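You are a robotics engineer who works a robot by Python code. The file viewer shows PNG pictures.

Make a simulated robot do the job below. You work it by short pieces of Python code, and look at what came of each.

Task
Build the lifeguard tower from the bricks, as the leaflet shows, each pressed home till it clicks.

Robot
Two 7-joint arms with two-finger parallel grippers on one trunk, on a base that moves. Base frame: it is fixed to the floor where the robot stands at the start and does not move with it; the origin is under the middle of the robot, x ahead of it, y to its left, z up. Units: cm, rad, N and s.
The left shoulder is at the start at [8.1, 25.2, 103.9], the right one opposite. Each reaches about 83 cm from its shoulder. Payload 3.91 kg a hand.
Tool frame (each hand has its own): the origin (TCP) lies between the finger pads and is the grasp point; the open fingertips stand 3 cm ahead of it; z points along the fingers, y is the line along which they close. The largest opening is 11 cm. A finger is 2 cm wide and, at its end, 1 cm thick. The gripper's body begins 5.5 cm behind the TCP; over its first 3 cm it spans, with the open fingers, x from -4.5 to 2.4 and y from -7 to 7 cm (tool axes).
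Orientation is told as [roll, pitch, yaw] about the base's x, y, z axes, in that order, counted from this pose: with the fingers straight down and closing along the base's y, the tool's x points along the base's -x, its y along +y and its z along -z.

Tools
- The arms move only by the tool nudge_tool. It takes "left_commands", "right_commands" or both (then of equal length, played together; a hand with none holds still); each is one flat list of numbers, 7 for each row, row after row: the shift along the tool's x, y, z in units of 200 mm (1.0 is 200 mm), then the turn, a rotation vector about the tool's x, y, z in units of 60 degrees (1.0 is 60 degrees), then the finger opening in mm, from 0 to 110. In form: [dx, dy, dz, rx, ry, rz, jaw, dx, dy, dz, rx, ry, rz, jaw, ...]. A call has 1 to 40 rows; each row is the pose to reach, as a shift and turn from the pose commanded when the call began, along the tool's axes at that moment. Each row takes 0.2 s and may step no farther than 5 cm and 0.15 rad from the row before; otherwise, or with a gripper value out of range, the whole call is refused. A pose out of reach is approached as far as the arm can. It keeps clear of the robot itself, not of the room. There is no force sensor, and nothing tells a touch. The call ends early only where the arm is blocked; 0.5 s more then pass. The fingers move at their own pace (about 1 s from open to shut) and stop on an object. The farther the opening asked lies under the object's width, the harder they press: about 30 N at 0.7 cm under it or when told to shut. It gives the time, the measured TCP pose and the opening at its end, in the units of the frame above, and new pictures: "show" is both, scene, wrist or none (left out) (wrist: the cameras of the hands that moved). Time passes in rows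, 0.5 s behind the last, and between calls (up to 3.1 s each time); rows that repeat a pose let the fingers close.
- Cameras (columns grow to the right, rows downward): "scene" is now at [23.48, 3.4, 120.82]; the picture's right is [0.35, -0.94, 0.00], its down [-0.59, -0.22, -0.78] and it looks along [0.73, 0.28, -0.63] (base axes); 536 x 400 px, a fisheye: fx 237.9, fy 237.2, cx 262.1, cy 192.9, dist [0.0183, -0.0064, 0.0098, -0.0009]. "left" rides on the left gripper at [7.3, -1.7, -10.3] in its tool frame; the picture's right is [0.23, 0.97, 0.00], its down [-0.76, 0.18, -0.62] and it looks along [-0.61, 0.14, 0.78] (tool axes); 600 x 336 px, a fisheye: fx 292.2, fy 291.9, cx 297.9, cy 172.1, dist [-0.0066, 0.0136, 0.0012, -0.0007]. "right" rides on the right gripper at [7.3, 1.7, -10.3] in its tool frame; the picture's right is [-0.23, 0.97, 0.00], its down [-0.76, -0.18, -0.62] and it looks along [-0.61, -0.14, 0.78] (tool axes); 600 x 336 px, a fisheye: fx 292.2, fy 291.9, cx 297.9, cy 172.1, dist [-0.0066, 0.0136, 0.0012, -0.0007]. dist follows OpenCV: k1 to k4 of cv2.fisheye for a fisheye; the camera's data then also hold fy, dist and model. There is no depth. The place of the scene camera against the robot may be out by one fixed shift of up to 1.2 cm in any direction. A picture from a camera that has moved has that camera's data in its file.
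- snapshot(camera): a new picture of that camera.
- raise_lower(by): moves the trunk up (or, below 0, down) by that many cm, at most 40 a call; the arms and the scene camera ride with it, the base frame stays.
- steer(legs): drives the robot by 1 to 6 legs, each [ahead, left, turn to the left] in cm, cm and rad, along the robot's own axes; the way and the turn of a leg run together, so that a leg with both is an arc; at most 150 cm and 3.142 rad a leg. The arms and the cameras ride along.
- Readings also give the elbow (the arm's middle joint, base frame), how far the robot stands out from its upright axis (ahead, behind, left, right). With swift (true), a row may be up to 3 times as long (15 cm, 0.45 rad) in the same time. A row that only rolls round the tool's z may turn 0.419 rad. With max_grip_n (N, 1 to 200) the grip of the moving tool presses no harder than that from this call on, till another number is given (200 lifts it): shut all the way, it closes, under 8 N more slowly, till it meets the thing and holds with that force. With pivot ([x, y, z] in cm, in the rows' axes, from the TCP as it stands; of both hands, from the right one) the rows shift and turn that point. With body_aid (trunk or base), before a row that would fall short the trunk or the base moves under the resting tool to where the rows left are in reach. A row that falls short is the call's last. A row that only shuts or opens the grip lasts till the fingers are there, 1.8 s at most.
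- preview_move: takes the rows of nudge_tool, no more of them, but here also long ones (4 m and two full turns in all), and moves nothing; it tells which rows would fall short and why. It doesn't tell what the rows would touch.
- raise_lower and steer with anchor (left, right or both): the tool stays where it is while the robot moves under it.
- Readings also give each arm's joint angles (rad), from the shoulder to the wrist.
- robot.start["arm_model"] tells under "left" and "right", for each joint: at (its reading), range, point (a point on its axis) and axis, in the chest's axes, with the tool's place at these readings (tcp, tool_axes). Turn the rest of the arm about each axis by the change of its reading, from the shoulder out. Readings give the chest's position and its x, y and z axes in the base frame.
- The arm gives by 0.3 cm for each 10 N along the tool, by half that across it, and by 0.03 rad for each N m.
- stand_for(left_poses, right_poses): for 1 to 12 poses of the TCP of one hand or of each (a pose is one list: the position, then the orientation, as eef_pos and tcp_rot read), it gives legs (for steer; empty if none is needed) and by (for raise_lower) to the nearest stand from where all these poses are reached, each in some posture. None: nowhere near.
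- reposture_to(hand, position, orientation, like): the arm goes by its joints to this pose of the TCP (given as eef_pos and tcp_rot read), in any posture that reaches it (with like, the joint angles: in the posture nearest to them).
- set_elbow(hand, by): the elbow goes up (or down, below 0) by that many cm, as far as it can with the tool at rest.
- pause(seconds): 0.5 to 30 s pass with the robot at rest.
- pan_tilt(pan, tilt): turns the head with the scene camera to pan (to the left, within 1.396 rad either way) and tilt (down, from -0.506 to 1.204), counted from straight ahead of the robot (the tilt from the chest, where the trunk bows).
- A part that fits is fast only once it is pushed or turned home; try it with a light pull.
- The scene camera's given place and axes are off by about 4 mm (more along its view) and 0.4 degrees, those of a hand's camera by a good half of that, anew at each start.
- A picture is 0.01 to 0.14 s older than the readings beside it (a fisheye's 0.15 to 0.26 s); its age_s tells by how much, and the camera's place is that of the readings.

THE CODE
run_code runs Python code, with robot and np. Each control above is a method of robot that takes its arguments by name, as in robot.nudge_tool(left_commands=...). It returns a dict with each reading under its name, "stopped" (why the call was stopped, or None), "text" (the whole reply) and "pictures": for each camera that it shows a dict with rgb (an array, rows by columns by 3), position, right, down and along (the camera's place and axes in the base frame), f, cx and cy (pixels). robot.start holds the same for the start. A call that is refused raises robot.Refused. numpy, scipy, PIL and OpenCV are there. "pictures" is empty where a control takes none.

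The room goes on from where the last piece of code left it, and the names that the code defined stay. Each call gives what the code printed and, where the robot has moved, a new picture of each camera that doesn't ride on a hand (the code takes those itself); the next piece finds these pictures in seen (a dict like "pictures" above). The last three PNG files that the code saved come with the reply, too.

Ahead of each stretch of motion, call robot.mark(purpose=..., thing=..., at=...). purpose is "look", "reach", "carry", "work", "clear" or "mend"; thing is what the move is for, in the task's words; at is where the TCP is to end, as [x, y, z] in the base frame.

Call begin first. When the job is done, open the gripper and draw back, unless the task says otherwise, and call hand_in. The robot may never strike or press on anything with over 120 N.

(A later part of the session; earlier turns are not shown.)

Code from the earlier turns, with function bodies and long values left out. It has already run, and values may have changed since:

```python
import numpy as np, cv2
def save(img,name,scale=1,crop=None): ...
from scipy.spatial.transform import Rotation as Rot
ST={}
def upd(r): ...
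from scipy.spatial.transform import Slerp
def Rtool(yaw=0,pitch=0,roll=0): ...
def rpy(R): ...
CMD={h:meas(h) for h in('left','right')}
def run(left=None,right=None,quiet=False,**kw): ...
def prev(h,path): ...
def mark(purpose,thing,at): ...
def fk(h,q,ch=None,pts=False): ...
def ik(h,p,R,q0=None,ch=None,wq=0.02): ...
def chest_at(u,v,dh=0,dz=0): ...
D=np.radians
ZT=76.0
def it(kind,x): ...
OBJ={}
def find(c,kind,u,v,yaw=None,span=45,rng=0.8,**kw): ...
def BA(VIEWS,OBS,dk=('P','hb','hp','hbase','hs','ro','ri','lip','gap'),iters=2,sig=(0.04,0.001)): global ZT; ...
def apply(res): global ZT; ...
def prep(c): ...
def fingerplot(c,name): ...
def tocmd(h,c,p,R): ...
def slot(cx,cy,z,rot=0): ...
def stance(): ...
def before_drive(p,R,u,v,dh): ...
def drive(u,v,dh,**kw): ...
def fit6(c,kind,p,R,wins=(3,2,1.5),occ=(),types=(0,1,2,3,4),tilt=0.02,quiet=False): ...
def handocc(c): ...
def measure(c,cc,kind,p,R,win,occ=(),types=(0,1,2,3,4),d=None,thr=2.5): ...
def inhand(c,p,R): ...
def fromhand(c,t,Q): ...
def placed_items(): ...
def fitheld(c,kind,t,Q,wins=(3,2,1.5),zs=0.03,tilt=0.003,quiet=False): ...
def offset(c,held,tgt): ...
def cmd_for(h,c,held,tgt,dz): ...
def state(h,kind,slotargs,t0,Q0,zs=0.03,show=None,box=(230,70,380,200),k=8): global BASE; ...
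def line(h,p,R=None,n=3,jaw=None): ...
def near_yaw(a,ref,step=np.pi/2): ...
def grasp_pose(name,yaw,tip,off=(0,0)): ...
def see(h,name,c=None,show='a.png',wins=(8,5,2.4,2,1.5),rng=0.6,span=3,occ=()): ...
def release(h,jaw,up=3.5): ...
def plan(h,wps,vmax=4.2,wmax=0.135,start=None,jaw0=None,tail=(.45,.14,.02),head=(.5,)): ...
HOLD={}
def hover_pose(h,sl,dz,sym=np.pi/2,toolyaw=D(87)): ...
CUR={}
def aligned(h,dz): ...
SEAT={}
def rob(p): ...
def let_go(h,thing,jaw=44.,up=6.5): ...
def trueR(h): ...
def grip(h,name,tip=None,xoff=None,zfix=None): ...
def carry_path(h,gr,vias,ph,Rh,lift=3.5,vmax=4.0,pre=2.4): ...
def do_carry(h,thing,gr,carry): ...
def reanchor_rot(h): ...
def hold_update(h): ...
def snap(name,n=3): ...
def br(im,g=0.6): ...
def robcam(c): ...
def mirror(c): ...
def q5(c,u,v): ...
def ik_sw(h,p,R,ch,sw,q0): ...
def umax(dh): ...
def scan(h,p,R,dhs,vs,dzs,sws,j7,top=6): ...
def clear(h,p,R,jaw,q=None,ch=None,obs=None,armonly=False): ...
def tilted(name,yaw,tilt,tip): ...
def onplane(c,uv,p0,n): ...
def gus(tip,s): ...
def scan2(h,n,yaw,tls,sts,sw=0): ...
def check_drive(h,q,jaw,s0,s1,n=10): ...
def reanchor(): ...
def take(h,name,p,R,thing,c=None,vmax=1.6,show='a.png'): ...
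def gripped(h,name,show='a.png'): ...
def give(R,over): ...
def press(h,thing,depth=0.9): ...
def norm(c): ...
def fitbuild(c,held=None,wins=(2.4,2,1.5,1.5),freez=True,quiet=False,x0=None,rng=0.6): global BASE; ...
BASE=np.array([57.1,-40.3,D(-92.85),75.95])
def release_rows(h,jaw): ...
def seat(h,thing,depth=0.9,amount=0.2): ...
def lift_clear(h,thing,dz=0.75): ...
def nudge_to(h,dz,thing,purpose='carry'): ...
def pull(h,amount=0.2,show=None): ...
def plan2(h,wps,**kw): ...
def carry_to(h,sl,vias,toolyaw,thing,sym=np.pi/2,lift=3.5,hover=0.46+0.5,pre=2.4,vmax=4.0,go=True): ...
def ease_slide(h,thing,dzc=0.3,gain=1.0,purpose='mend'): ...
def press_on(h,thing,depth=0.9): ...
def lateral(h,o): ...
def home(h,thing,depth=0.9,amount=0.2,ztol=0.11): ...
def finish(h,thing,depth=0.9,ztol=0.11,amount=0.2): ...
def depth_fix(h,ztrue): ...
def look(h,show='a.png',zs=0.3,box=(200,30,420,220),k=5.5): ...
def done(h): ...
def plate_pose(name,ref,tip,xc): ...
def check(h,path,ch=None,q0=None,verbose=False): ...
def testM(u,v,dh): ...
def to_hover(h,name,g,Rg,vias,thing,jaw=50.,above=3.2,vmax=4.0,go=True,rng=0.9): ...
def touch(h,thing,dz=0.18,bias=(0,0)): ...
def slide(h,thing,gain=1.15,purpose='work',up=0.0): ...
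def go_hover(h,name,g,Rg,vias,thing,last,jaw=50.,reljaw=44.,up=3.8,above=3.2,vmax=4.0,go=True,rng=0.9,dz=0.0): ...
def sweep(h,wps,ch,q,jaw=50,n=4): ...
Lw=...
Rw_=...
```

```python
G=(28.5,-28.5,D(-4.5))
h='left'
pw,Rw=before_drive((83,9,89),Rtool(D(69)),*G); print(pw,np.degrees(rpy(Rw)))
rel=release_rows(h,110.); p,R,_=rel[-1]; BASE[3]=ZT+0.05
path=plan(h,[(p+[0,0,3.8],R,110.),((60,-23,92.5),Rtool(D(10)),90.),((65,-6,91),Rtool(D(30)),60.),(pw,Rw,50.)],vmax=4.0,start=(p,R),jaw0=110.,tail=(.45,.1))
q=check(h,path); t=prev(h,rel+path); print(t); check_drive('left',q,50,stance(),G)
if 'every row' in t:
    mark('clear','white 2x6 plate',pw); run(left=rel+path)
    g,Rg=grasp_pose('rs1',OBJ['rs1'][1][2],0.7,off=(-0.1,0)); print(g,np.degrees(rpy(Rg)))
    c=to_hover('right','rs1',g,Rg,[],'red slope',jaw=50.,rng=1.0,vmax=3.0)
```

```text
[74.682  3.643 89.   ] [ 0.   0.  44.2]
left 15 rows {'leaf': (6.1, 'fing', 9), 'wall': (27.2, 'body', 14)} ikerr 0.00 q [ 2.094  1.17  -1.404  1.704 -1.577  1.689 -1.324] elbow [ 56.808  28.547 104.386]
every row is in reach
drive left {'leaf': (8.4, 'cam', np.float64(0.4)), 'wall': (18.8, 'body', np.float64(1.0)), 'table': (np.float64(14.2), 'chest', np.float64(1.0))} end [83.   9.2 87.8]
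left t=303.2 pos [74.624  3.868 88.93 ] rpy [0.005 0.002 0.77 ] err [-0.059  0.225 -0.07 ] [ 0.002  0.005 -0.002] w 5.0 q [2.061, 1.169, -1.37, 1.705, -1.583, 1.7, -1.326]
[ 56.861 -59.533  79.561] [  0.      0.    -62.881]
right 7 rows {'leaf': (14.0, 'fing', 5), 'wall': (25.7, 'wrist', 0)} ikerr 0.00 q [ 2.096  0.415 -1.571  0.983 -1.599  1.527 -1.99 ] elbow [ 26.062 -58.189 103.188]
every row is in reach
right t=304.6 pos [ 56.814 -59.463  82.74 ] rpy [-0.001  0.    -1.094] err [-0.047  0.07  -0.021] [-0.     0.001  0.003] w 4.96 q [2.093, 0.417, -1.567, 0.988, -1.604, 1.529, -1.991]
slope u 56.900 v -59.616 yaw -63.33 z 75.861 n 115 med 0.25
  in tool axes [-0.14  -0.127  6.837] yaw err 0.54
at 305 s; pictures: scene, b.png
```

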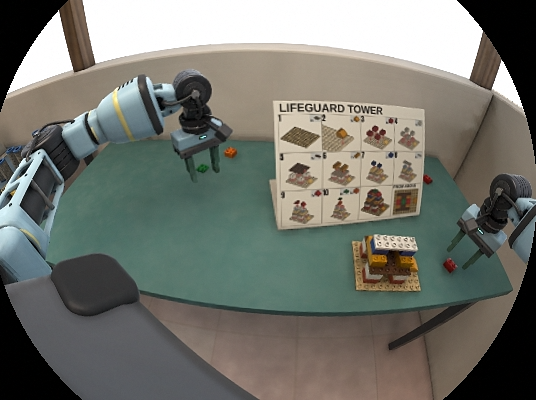

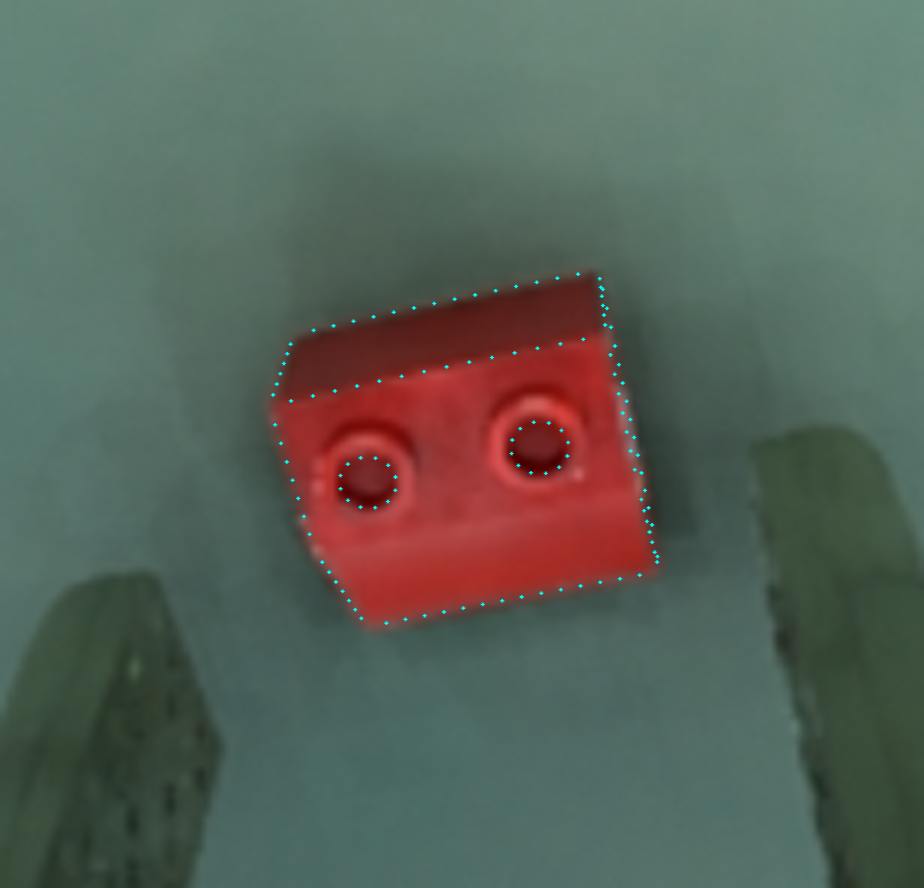

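```python
g,Rg=grasp_pose('rs1',OBJ['rs1'][1][2],0.55,off=(-0.1,0))
c=take('right','rs1',g,Rg,'red slope',show='b.png'); print(HOLD['right'])
if abs(ST['right_width']-3.1)<0.25:
    o=carry_to('right',(6,4,8.96,0),[((57,-55.5,88),Rtool(D(-75))),((57.3,-48,91.5),Rtool(D(-88)))],D(-93),'red slope',sym=2*np.pi,lift=3.5,pre=1.8,vmax=3.6)
```

```text
right t=306.4 pos [ 56.819 -59.369  79.31 ] rpy [-0.002  0.001 -1.102] err [-0.065  0.2   -0.163] [-0.     0.002  0.004] w 3.11 q [2.042, 0.407, -1.578, 0.965, -1.623, 1.477, -1.991]
  expected [-0.158 -0.12   3.521]
held slope n 109 rms 0.42 t [-0.178 -0.076  3.563] d [ 0.006  0.003 -0.011 -0.    -0.001 -0.002]
('rs1', 'slope', array([-0.178, -0.076,  3.563]), array([[-1.,  0., -0.],
       [ 0.,  1.,  0.],
       [ 0.,  0., -1.]]))
right 13 rows {'leaf': (14.3, 'body', 0), 'wall': (31.0, 'wrist', 0)} ikerr 0.00 q [ 2.203  0.259 -1.527  1.302 -1.535  1.641 -0.972] elbow [ 29.642 -54.399 106.777]
every row is in reach (6, 4, 8.96, 0.0) [ 0.    -0.    -1.639]
right t=309.1 pos [ 57.546 -41.39   90.14 ] rpy [-0.002  0.001 -1.633] err [-0.024  0.085  0.106] [0.001 0.002 0.006] w 3.11 q [2.22, 0.262, -1.538, 1.307, -1.518, 1.639, -0.972]
  off [-0.186 -0.061  1.145] rot [0.    0.001 0.006] held [-0.185 -0.083  3.568] base [ 57.553 -40.308  75.655] -94.01 tcp-cmd [-0.083 -0.062 -0.066] w 3.11
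at 309 s; pictures: scene, b.png, a.png
```

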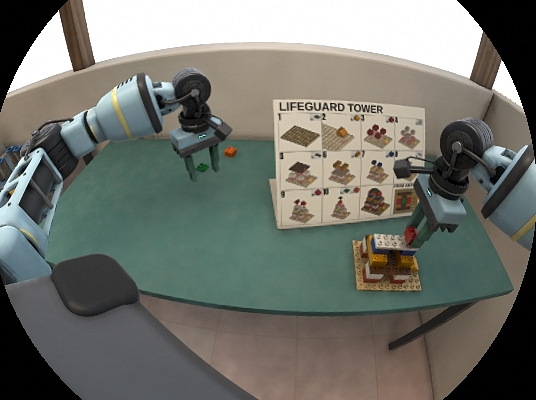

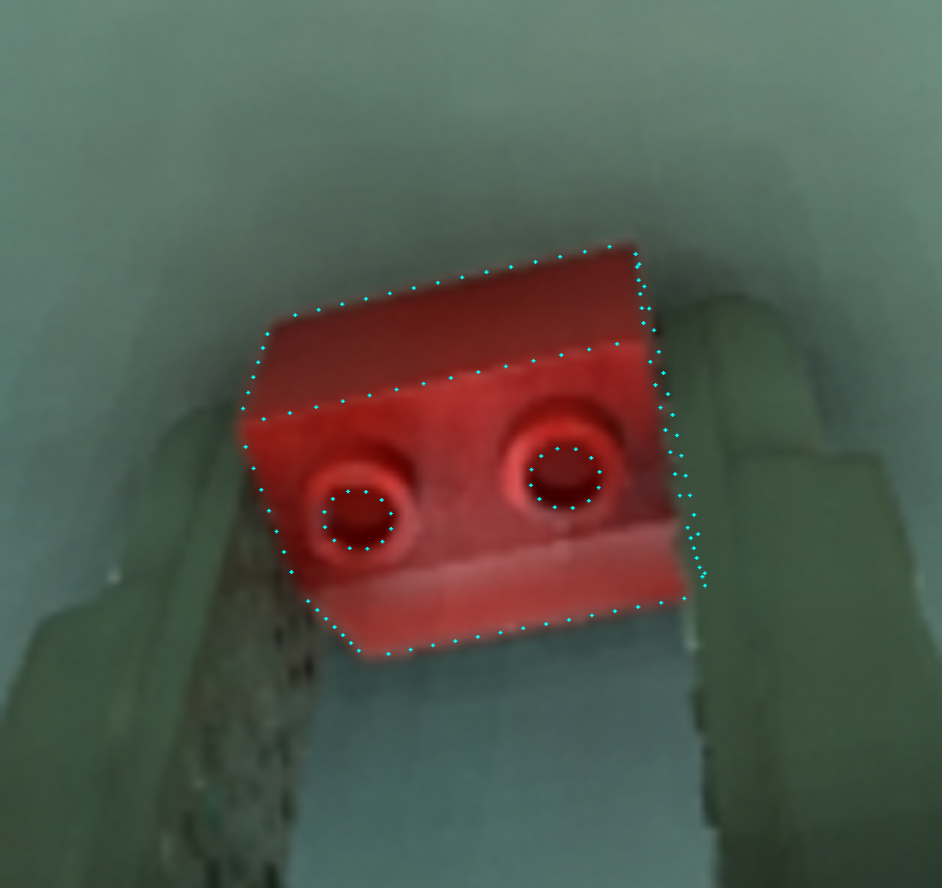

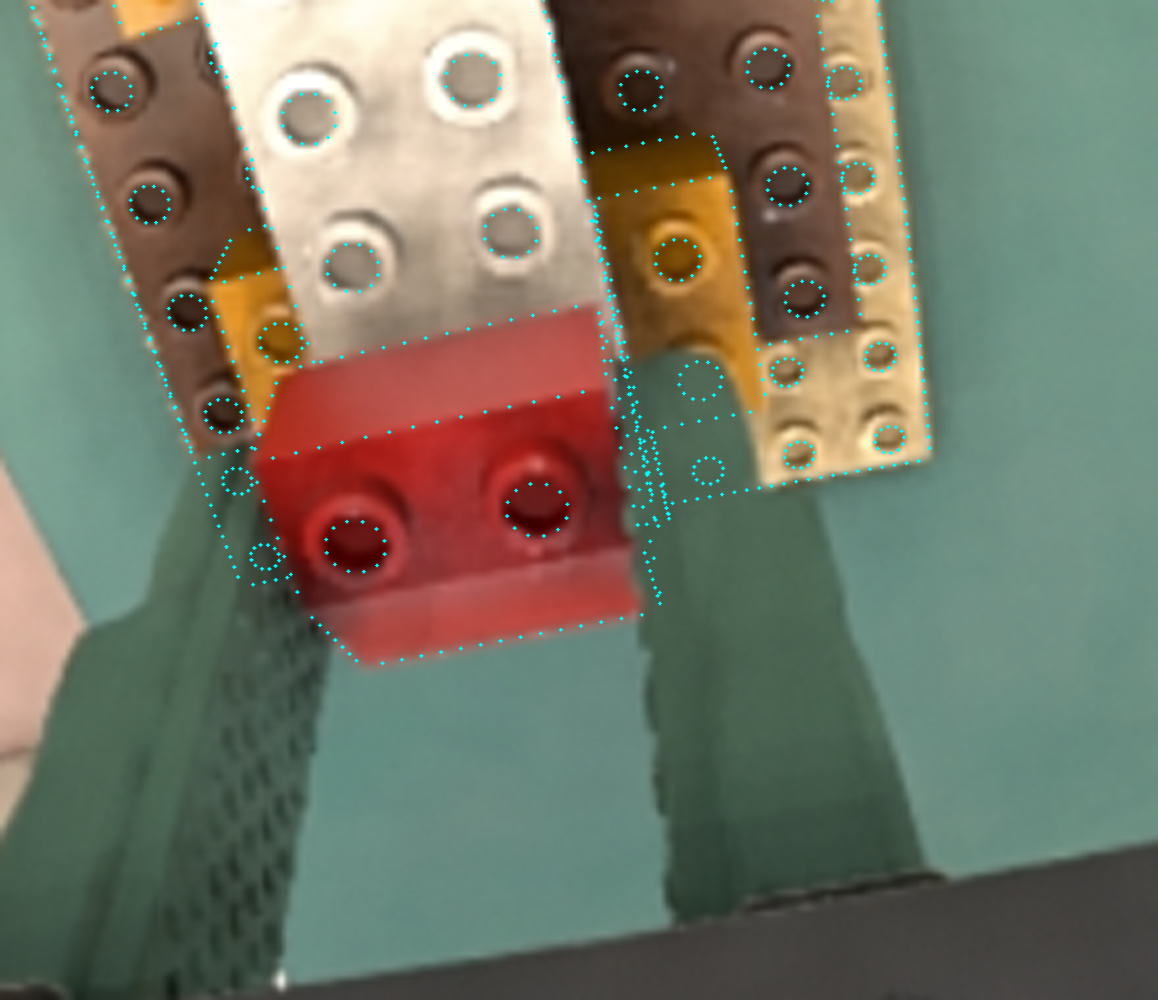

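```python
o=touch('right','red slope',dz=0.24); print(lateral('right',o))
```

```text
off [ 0.036 -0.021  0.308] rot [ 0.001  0.002 -0.001] held [-0.2   -0.094  3.598] base [ 57.559 -40.324  75.806] -94.04 tcp-cmd [-0.09  -0.101  0.183] w 3.11
0.041936976890226116
at 310 s; pictures: scene, a.png
```

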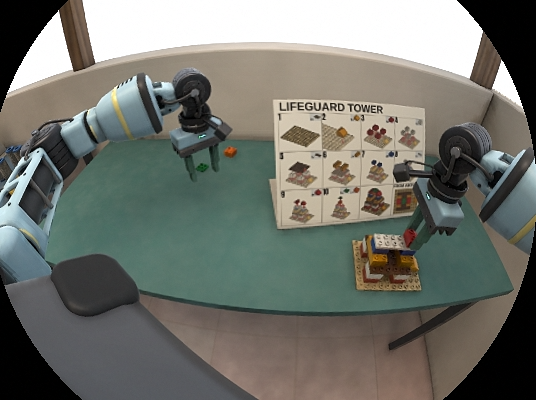

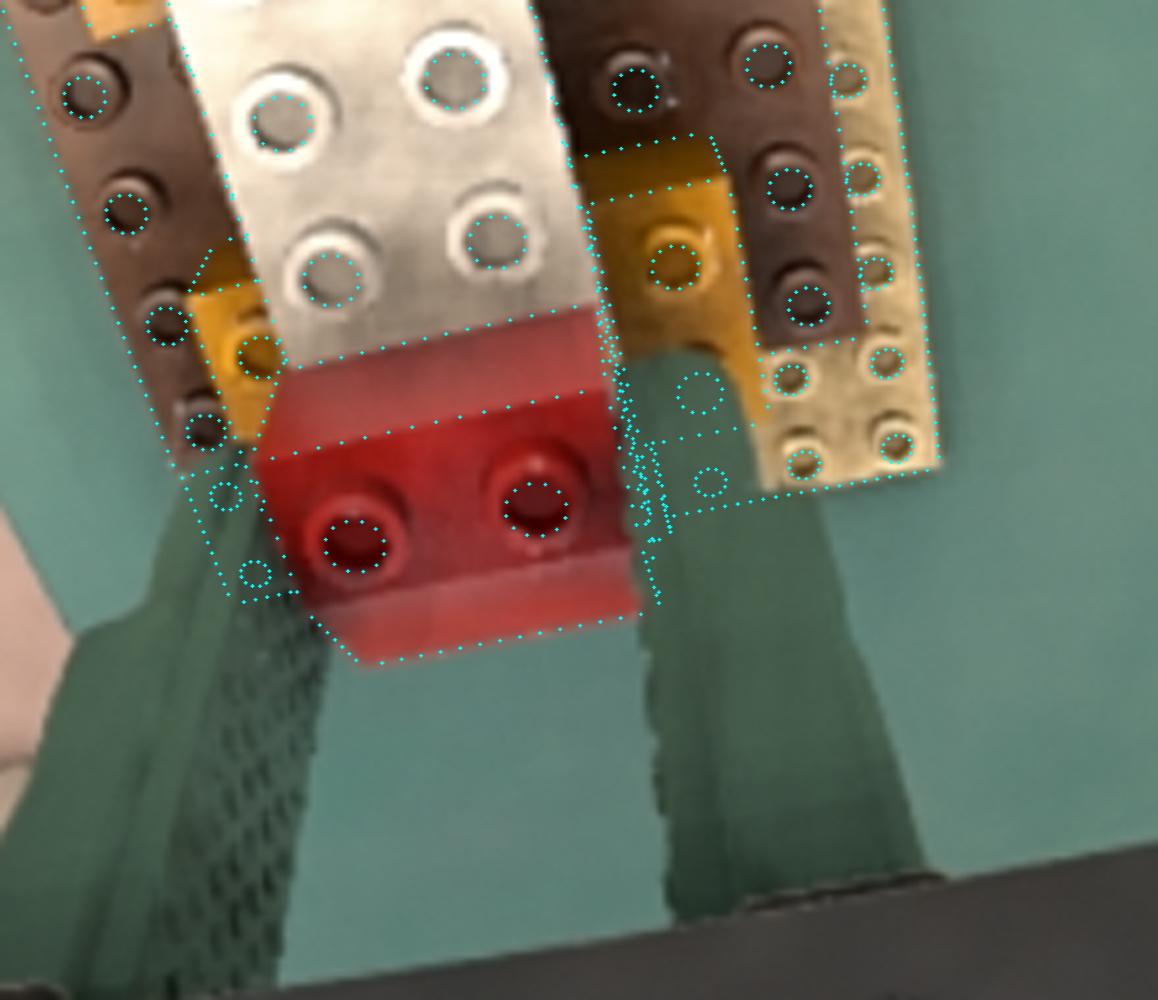

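```python
ok=home('right','red slope',depth=0.95,amount=0.26)
```

```text
right t=311.5 pos [ 57.499 -41.577  88.97 ] rpy [ 0.001 -0.001 -1.643] err [-0.119  0.088  1.043] [-0.001 -0.001  0.002] w 3.11 q [2.201, 0.264, -1.546, 1.306, -1.536, 1.621, -0.969]
  off [ 0.026 -0.023 -0.039] rot [ 0.005 -0.002 -0.002] held [-0.195 -0.093  3.587] base [ 57.596 -40.244  75.905] -94.12 tcp-cmd [-0.07  -0.     1.126] w 3.11
right t=312.4 pos [ 57.597 -41.56   89.2  ] rpy [-0.004 -0.001 -1.644] err [-0.021  0.105  0.051] [-0.     0.004  0.001] w 3.11 q [2.204, 0.262, -1.545, 1.3, -1.531, 1.627, -0.97]
  off [ 0.037 -0.005 -0.029] rot [-0.001  0.    -0.   ] held [-0.201 -0.097  3.598] base [ 57.715 -40.211  76.014] -94.22 tcp-cmd [0.087 0.016 0.034] w 3.11
SEATED ('rs1', 'slope', 6, 4, 8.96, 0.0)
at 312 s; pictures: scene, a.png, d.png
```

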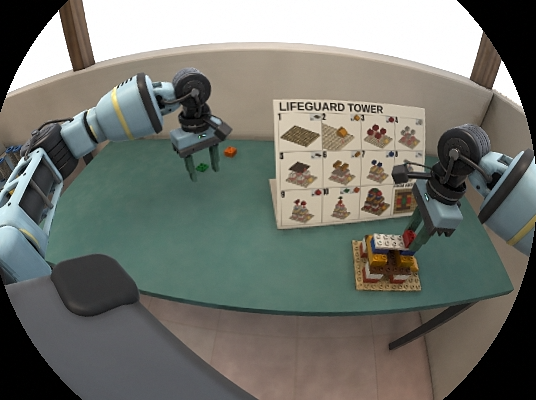

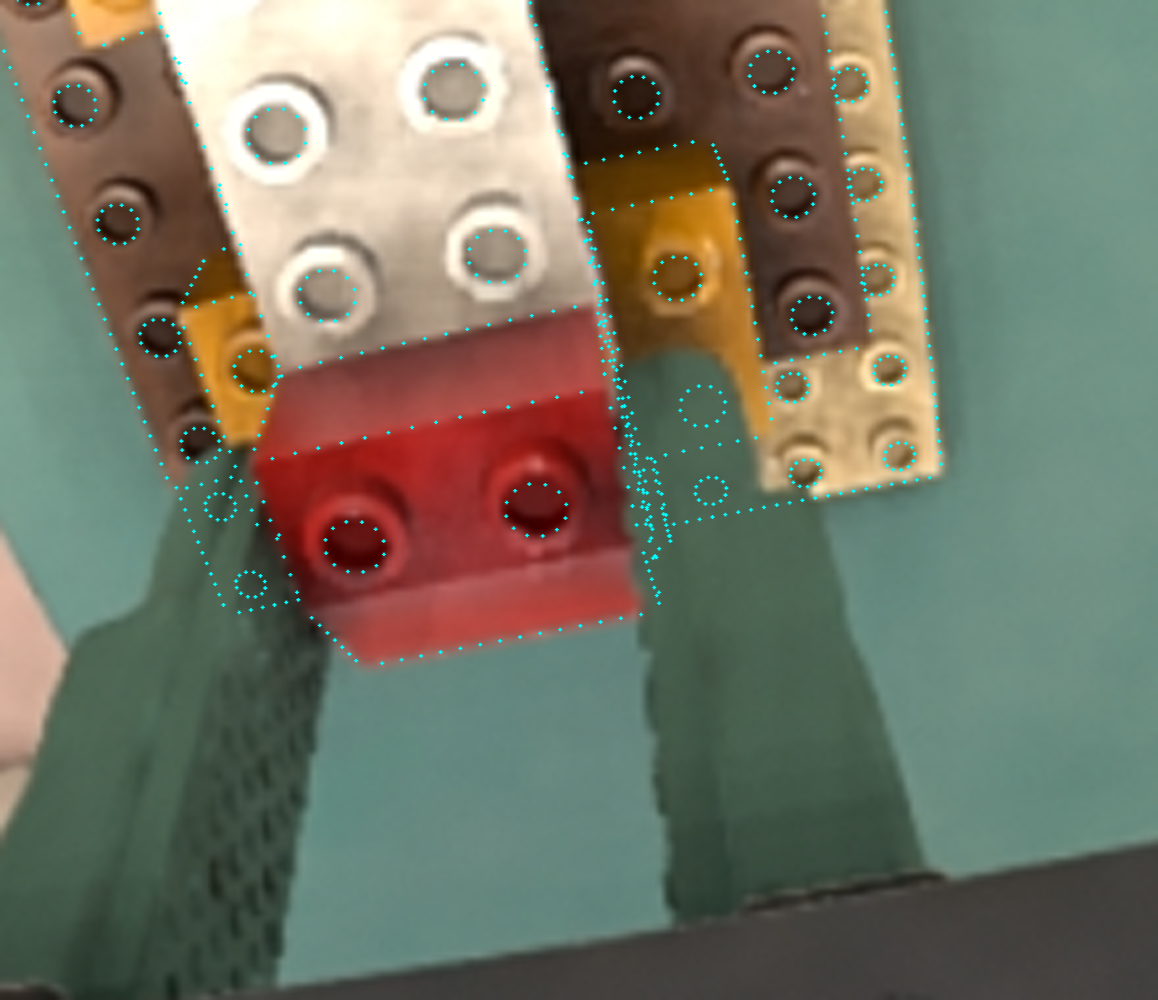

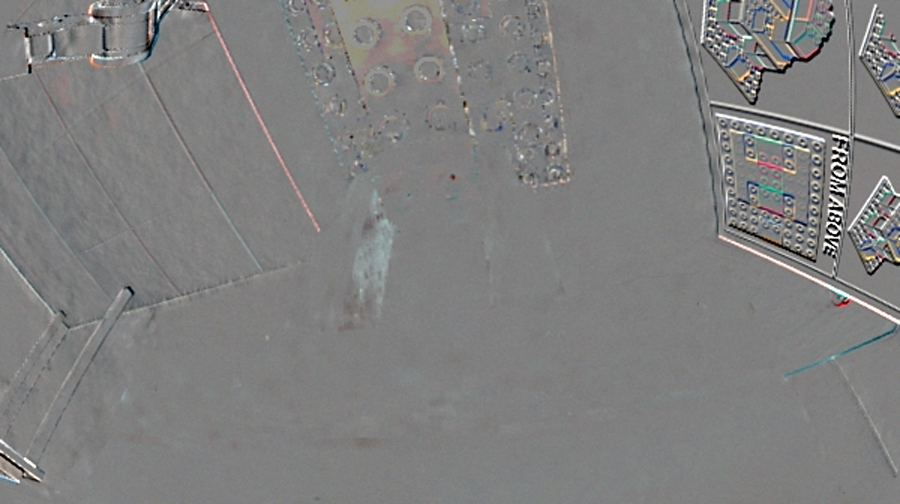

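```python
c=snap('right',4); im=c['rgb'] if isinstance(c,dict) else None
print(type(c), c.keys() if isinstance(c,dict) else '')
save(np.ascontiguousarray(np.rot90(np.asarray(im)[0:200,440:600],1)).astype(np.uint8),'a.png',6)
h='right'
pw,Rw=before_drive((77,-70,89),Rtool(D(-58)),*G); print(pw,np.degrees(rpy(Rw)))
rel=release_rows(h,46.); p,R,_=rel[-1]; BASE[3]=ZT+0.05
path=plan(h,[(p+[0,0,3.6],R,46.),((49,-53,92),Rtool(D(-88)),50.),(pw,Rw,50.)],vmax=4.0,start=(p,R),jaw0=46.,tail=(.45,.1))
q=check(h,path); t=prev(h,rel+path); print(t); check_drive('right',q,50,stance(),G)
```

```text
<class 'dict'> dict_keys(['position', 'right', 'down', 'along', 'f', 'cx', 'cy', 'fy', 'dist', 'model', 'age_s', 'rgb', 'name', 'spread', 'tcp', 'width', 'robot'])
[ 36.105 -65.547  89.   ] [  0.    0.  -82.8]
right 12 rows {'leaf': (14.4, 'fing', 0), 'wall': (25.1, 'elbow', 10)} ikerr 0.00 q [ 2.193  1.1   -1.525  1.749 -1.537  1.65  -1.56 ] elbow [  5.372 -66.732 105.477]
every row is in reach
drive right {'leaf': (9.3, 'body', np.float64(1.0)), 'wall': (8.0, 'elbow', np.float64(1.0)), 'table': (np.float64(14.2), 'chest', np.float64(1.0))} end [ 77.2 -69.8  88. ]
at 312 s; pictures: scene, a.png
```

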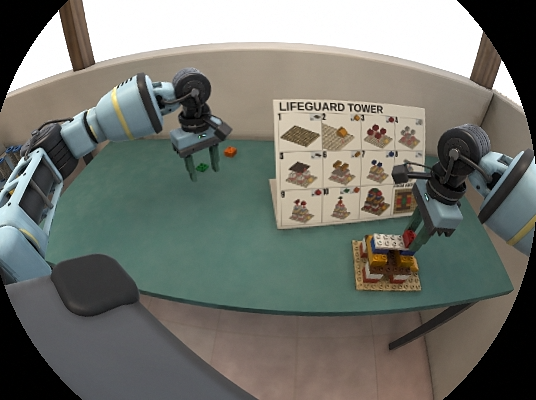

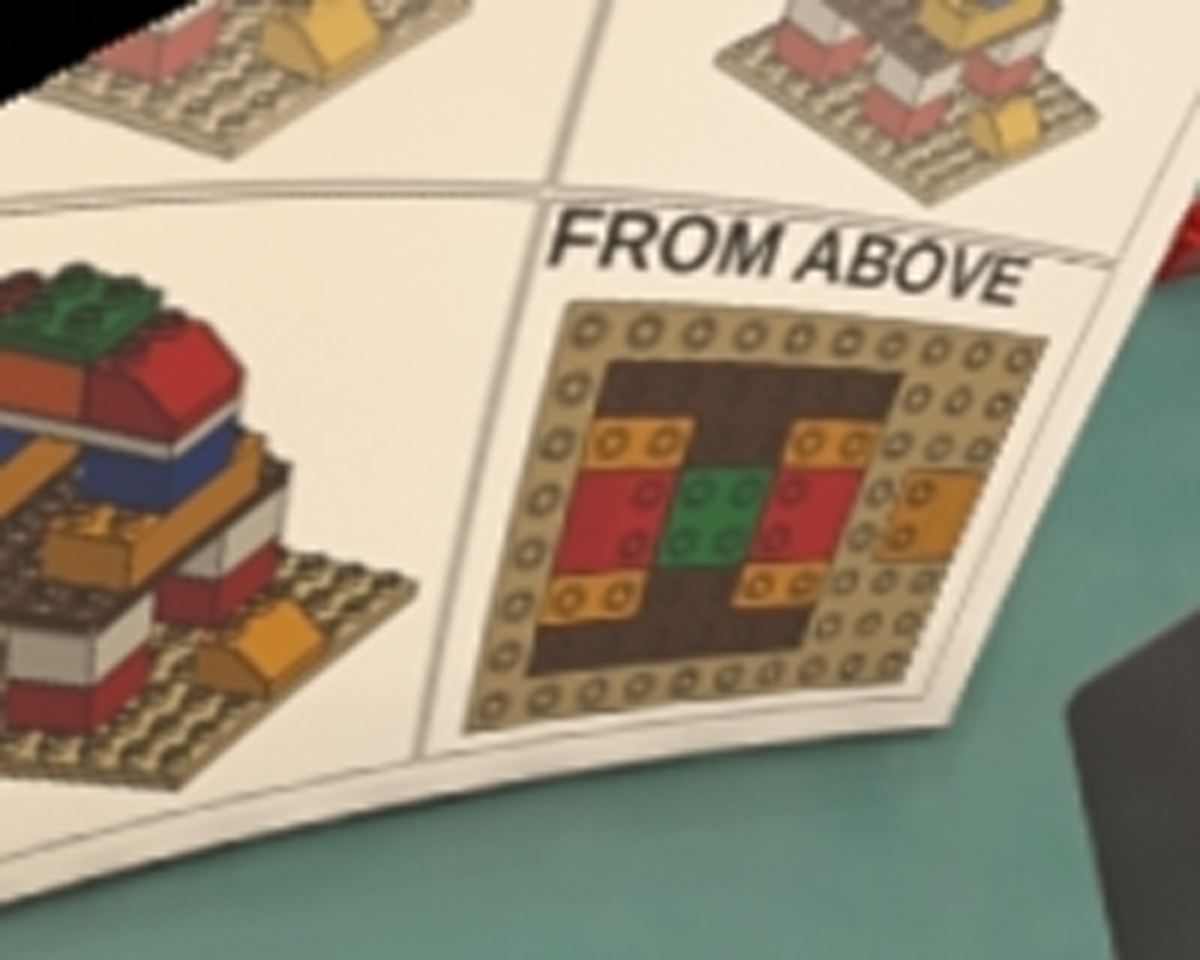

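```python
mark('clear','red slope',pw); run(right=rel+path)
mark('reach','second red slope',np.array([91.5,-67.4,79.4])); r=drive(*G); r=upd(robot.pan_tilt(pan=-0.05,tilt=0.8)); reanchor()
g,Rg=grasp_pose('rs2',OBJ['rs2'][1][2],0.55,off=(-0.1,0)); print(g,np.degrees(rpy(Rg)),CMD['right'][0],CMD['left'][0])
to_hover('right','rs2',g,Rg,[((87,-69.8,86.5),)],'second red slope',jaw=50.,rng=1.0,vmax=3.4,go=False)
```

```text
right t=315.7 pos [ 35.941 -65.429  88.84 ] rpy [ 0.005 -0.002 -1.446] err [-0.164  0.117 -0.16 ] [-0.001 -0.005 -0.001] w 4.98 q [2.176, 1.107, -1.501, 1.756, -1.545, 1.656, -1.559]
stance 27.80651705808813 -28.124453934223396 -3.9180246053627354 t 318.0 out [57.7, 31.4, 61.6, 60.5]
[ 91.448 -67.304  79.411] [  0.    0.  -59.9] [ 76.741 -69.084  88.871] [81.819 10.105 88.885]
right 9 rows {'leaf': (3.2, 'cam', 5), 'wall': (9.1, 'elbow', 0)} ikerr 0.00 q [ 2.086  0.635 -1.542  0.991 -1.609  1.533 -1.811] elbow [ 61.155 -73.068 102.87 ]
every row is in reach
at 319 s; pictures: scene
```

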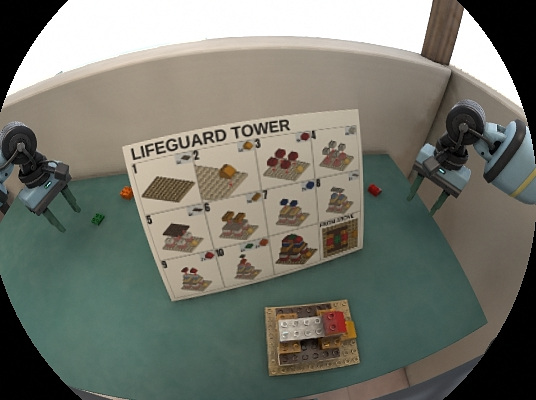

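```python
c=to_hover('right','rs2',g,Rg,[((87.5,-70,86),)],'second red slope',jaw=50.,rng=1.2,vmax=3.4)
```

```text
right 9 rows {'leaf': (3.2, 'cam', 7), 'wall': (9.1, 'elbow', 0)} ikerr 0.00 q [ 2.086  0.635 -1.542  0.991 -1.609  1.533 -1.811] elbow [ 61.155 -73.068 102.871]
every row is in reach
right t=321.2 pos [ 91.581 -67.327  82.61 ] rpy [-0.002 -0.001 -1.044] err [ 0.134 -0.023 -0.001] [-0.002  0.001  0.001] w 4.98 q [2.077, 0.63, -1.511, 0.979, -1.63, 1.552, -1.819]
slope u 91.469 v -67.564 yaw -60.98 z 75.861 n 115 med 0.18
  in tool axes [-0.056 -0.115  6.811] yaw err 0.92
at 321 s; pictures: scene, b.png
```

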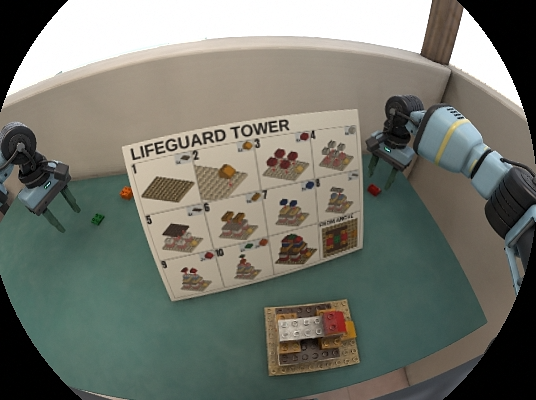

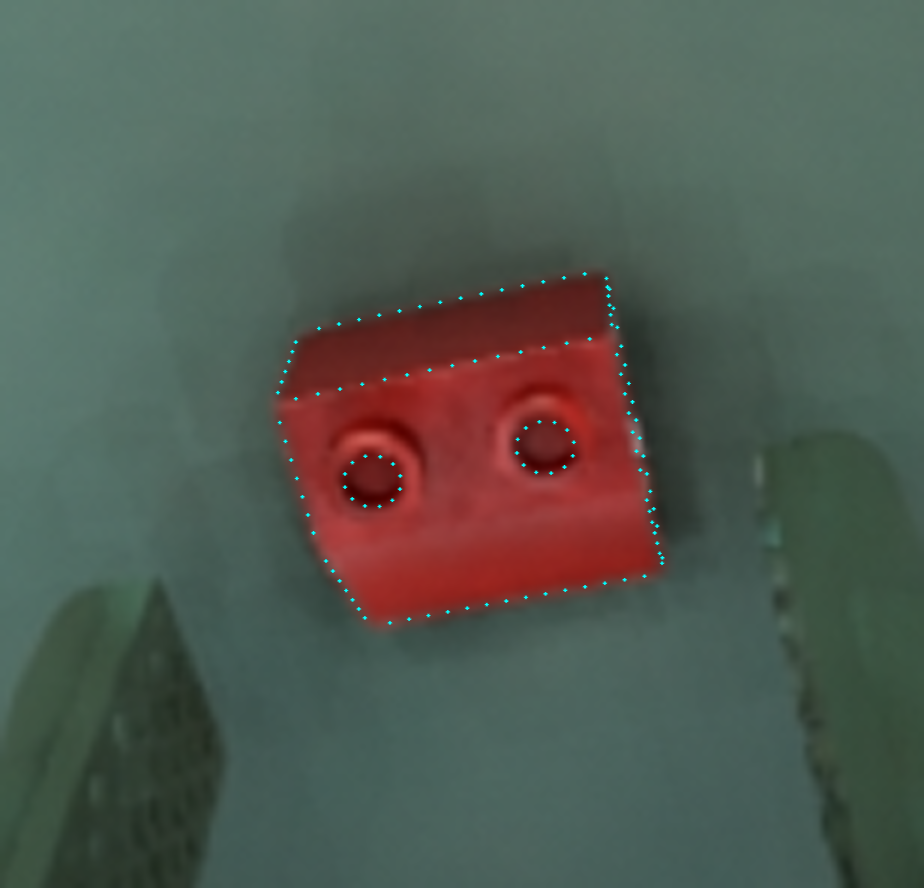

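```python
g,Rg=grasp_pose('rs2',OBJ['rs2'][1][2],0.6,off=(-0.1,0))
c=take('right','rs2',g,Rg,'second red slope',show='b.png'); print(HOLD['right'])
vias=[((87,-71,86.5),Rtool(D(-54))),((74,-67,93),Rtool(D(-15))),((64,-50,95),Rtool(D(45))),((58.6,-38,94),Rtool(D(81)))]
o=carry_to('right',(2,4,8.96,np.pi),vias,D(87),'second red slope',sym=2*np.pi,lift=2.2,pre=1.8,vmax=4.0,go=False)
```

```text
right t=322.7 pos [ 91.387 -67.117  79.51 ] rpy [-0.003 -0.001 -1.058] err [-0.047  0.158  0.11 ] [-0.002  0.002  0.003] w 3.07 q [2.026, 0.623, -1.518, 0.969, -1.644, 1.497, -1.808]
  expected [-0.328 -0.12   3.64 ]
held slope n 107 rms 0.42 t [-0.241 -0.082  3.698] d [-0.001 -0.    -0.    -0.    -0.001 -0.   ]
('rs2', 'slope', array([-0.241, -0.082,  3.698]), array([[-1.   , -0.   , -0.001],
       [-0.   ,  1.   , -0.   ],
       [ 0.001, -0.   , -1.   ]]))
right 27 rows {'leaf': (3.6, 'cam', 0), 'wall': (7.9, 'elbow', 8)} ikerr 0.00 q [ 2.187  0.38  -1.433  2.346 -1.442  1.654 -2.735] elbow [ 65.157 -65.561 106.197]
every row is in reach (2, 4, 8.96, 3.141592653589793) [-0.    -0.001  1.497]
at 323 s; pictures: scene, b.png
```

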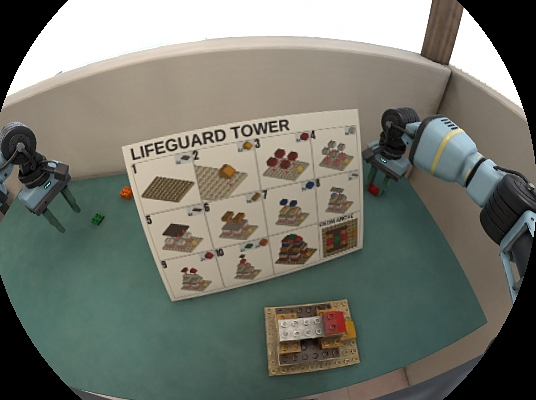

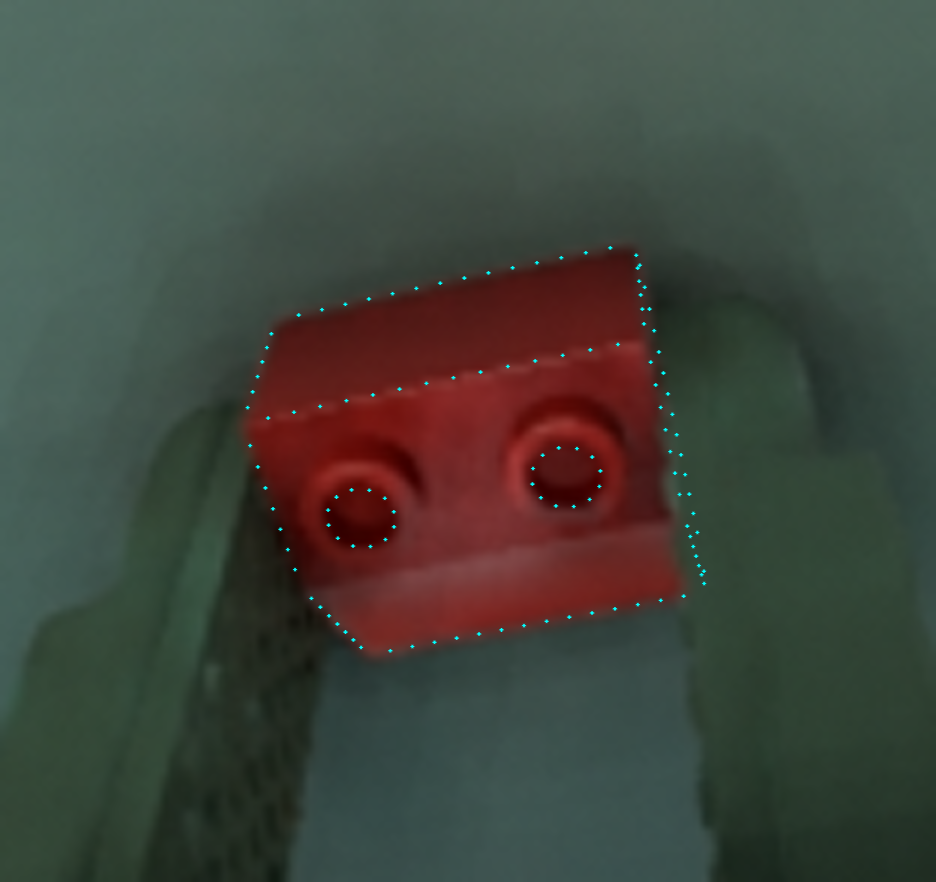

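```python
o=carry_to('right',(2,4,8.96,np.pi),vias,D(87),'second red slope',sym=2*np.pi,lift=2.2,pre=1.8,vmax=4.0)
```

```text
right 27 rows {'leaf': (3.6, 'cam', 0), 'wall': (7.9, 'elbow', 8)} ikerr 0.00 q [ 2.187  0.38  -1.433  2.346 -1.442  1.654 -2.735] elbow [ 65.157 -65.561 106.197]
every row is in reach (2, 4, 8.96, 3.141592653589793) [-0.    -0.001  1.497]
right t=328.2 pos [ 57.947 -35.756  90.23 ] rpy [ 0.002 -0.001  1.498] err [-0.021 -0.093  0.062] [-0.     0.002  0.   ] w 3.07 q [2.194, 0.384, -1.445, 2.346, -1.44, 1.641, -2.74]
  off [-0.208  0.009  1.054] rot [ 0.002 -0.001 -0.005] held [-0.25  -0.074  3.691] base [ 57.493 -39.934  75.876] -94.06 tcp-cmd [-0.244  0.06   0.052] w 3.07
at 328 s; pictures: scene, a.png
```

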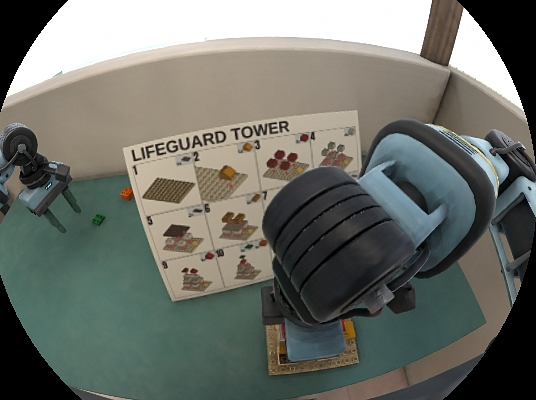

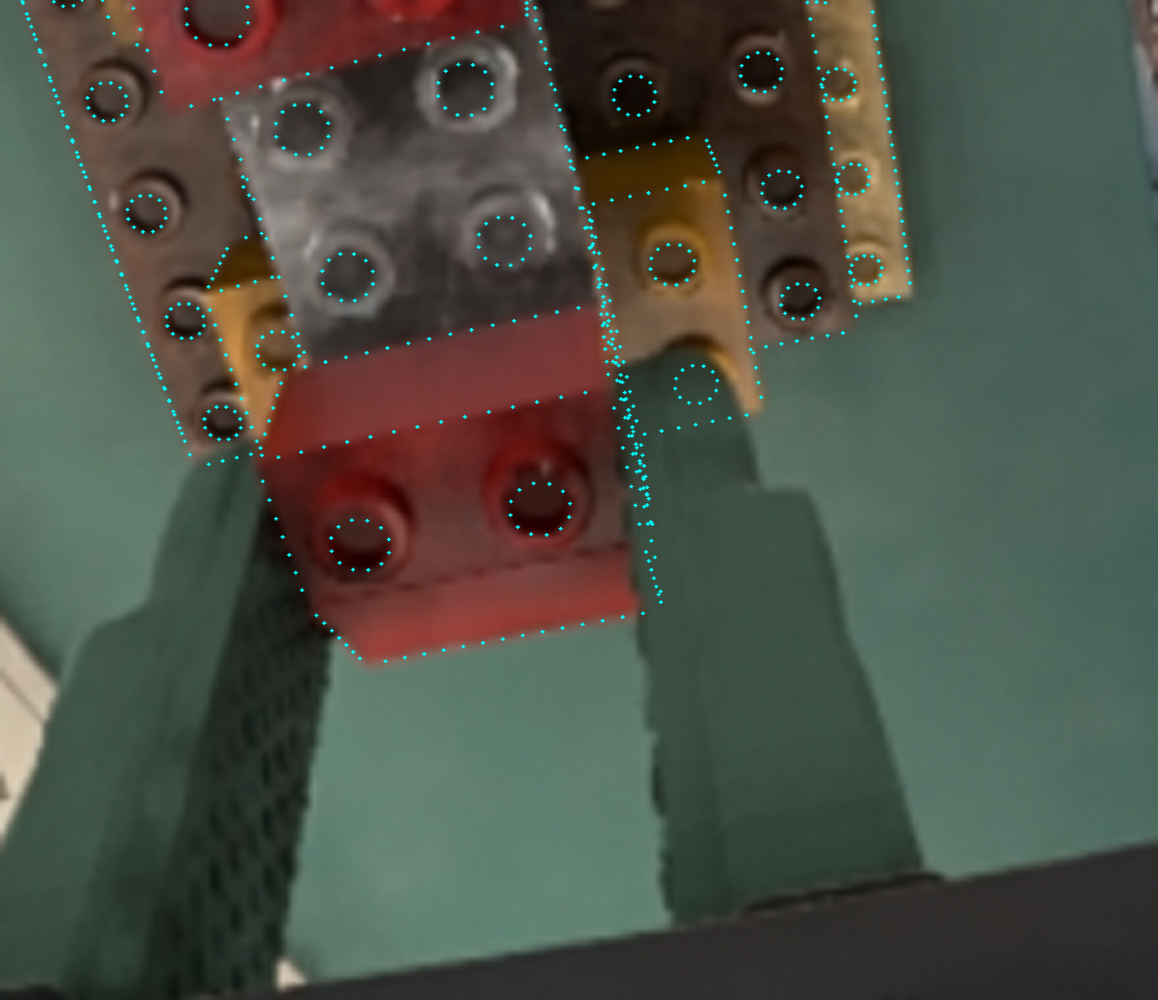

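```python
o=touch('right','second red slope',dz=0.24); print(lateral('right',o))
```

```text
off [-0.049  0.018  0.332] rot [ 0.001 -0.002  0.003] held [-0.27  -0.099  3.722] base [ 57.471 -40.039  75.916] -93.97 tcp-cmd [-0.325 -0.114  0.214] w 3.07
0.05191431310496773
at 330 s; pictures: scene, a.png
```

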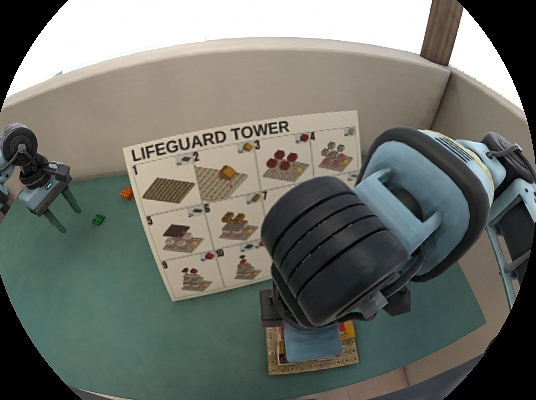

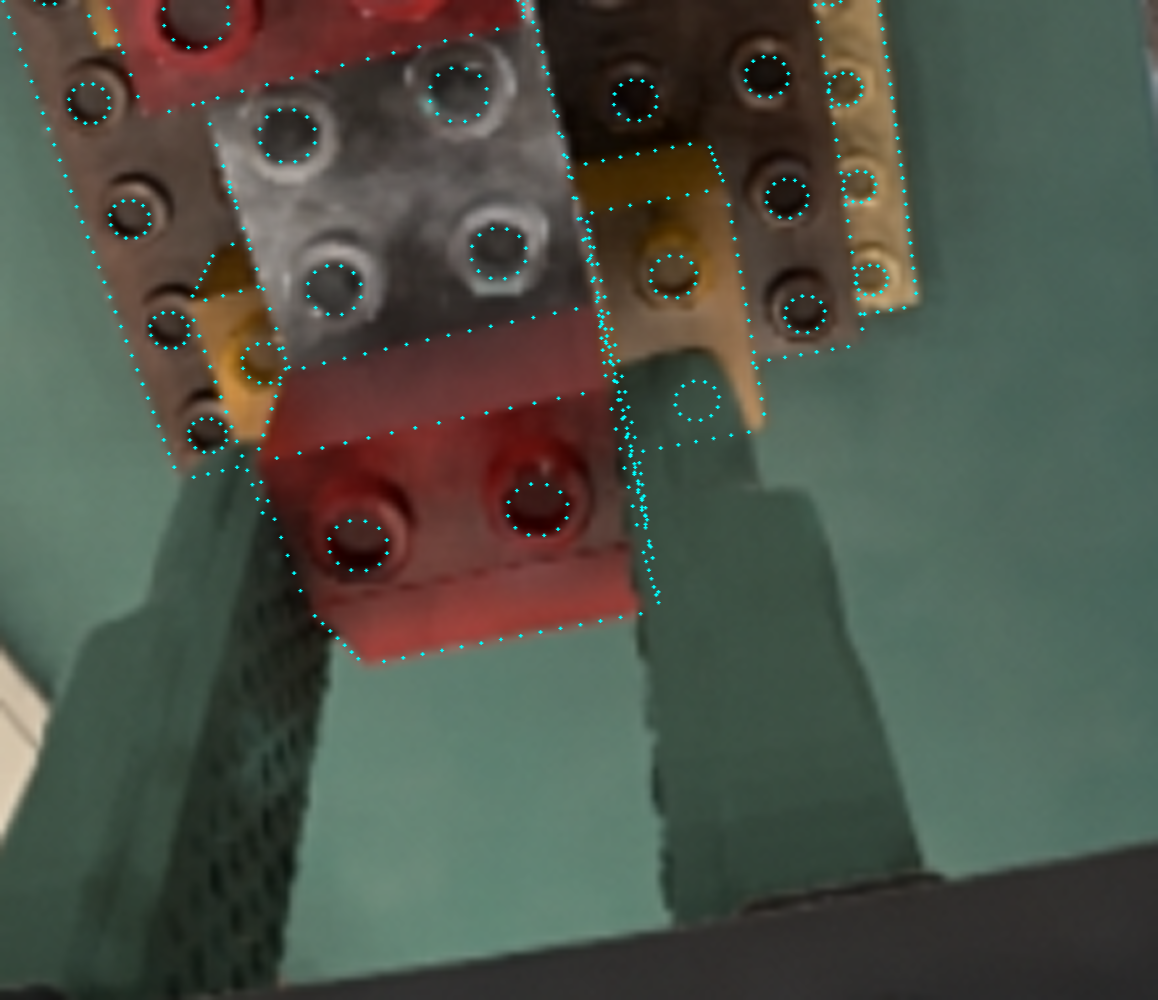

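```python
def slide_to(h,thing,ref,gain=1.2,up=0.04,purpose='work'):
    c,held,(pt,Rt)=CUR[h]; o,r=offset(c,held,(pt,Rt)); ps,R=SEAT[h]; p0,_=CMD[h]
    d=Rt@np.array([ref[0]-o[0],ref[1]-o[1],0])*gain
    SEAT[h]=(ps+d,R); mark(purpose,thing,p0+d); d=d+[0,0,up]
    run(**{h:[(p0+d*s,R,0.) for s in(0.6,0.95,0.995,1)]}); return look(h)
o=slide_to('right','second red slope',(0.03,-0.008))
```

```text
right t=330.4 pos [ 58.021 -35.442  89.55 ] rpy [-0.    -0.001  1.505] err [-0.009 -0.077  0.156] [-0.     0.     0.003] w 3.07 q [2.18, 0.377, -1.463, 2.344, -1.466, 1.637, -2.744]
  off [ 0.049 -0.017  0.245] rot [0.002 0.    0.002] held [-0.258 -0.091  3.701] base [ 57.575 -40.007  75.914] -94.08 tcp-cmd [-0.194 -0.059  0.065] w 3.07
at 330 s; pictures: scene, a.png
```

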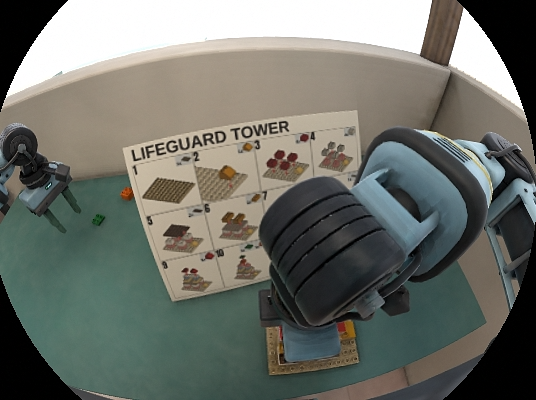

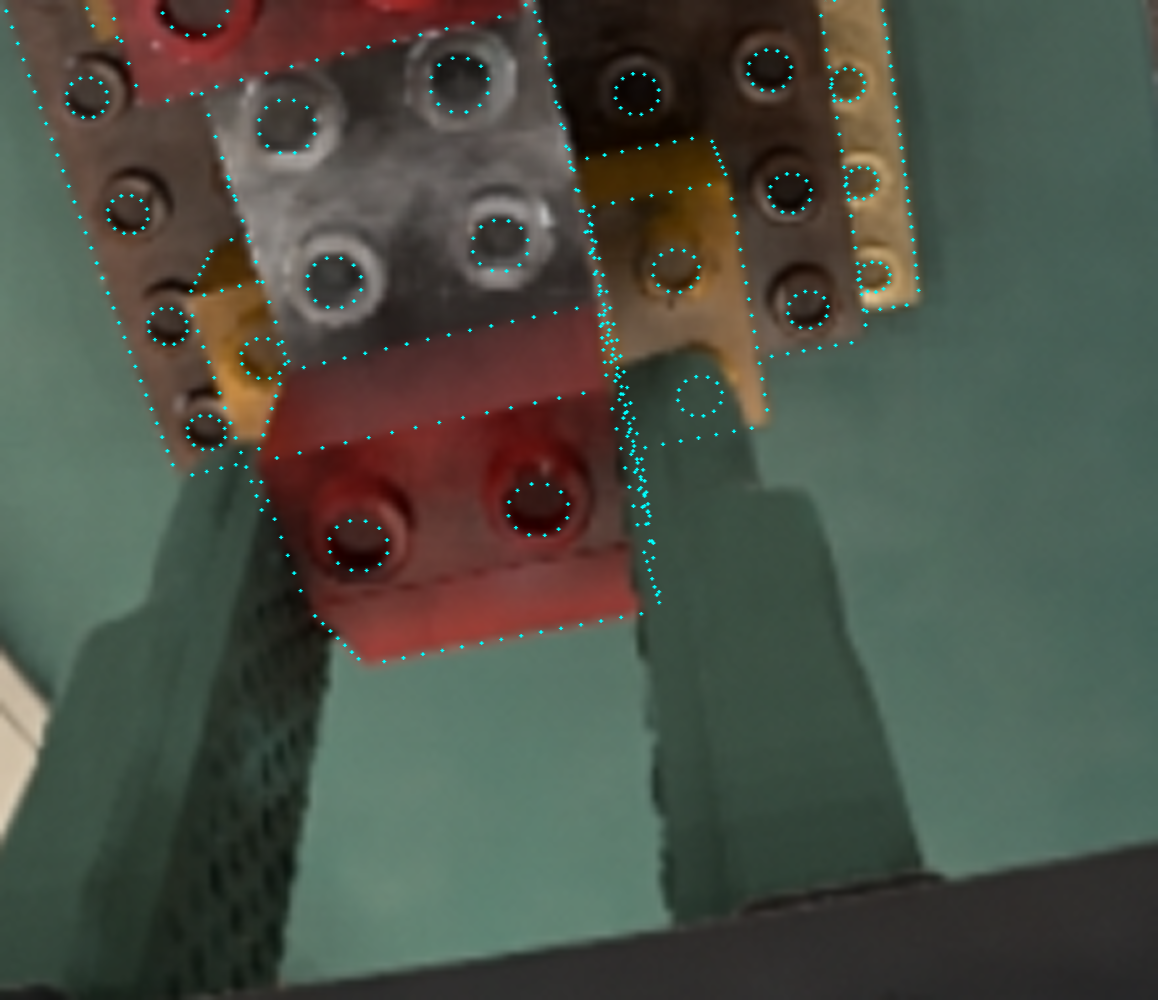

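```python
ok=home('right','second red slope',depth=0.95,amount=0.26,ztol=0.14)
```

```text
right t=331.5 pos [ 57.993 -35.447  89.18 ] rpy [-0.005  0.003  1.506] err [-0.037 -0.083  1.028] [-0.005 -0.005  0.004] w 3.07 q [2.173, 0.372, -1.47, 2.342, -1.478, 1.637, -2.742]
  off [ 0.047 -0.003 -0.063] rot [-0.002  0.003  0.001] held [-0.256 -0.077  3.7  ] base [ 57.644 -39.88   75.952] -93.97 tcp-cmd [-0.147  0.076  1.037] w 3.07
right t=332.4 pos [ 57.95  -35.404  89.35 ] rpy [ 0.002 -0.002  1.508] err [-0.08  -0.039 -0.024] [0.001 0.002 0.006] w 3.07 q [2.173, 0.377, -1.461, 2.344, -1.47, 1.637, -2.745]
  off [ 0.045 -0.035 -0.087] rot [ 0.004 -0.003  0.002] held [-0.27  -0.087  3.726] base [ 57.507 -40.009  76.131] -93.85 tcp-cmd [-0.254 -0.09  -0.005] w 3.07
SEATED ('rs2', 'slope', 2, 4, 8.96, 3.141592653589793)
at 332 s; pictures: scene, a.png, d.png
```

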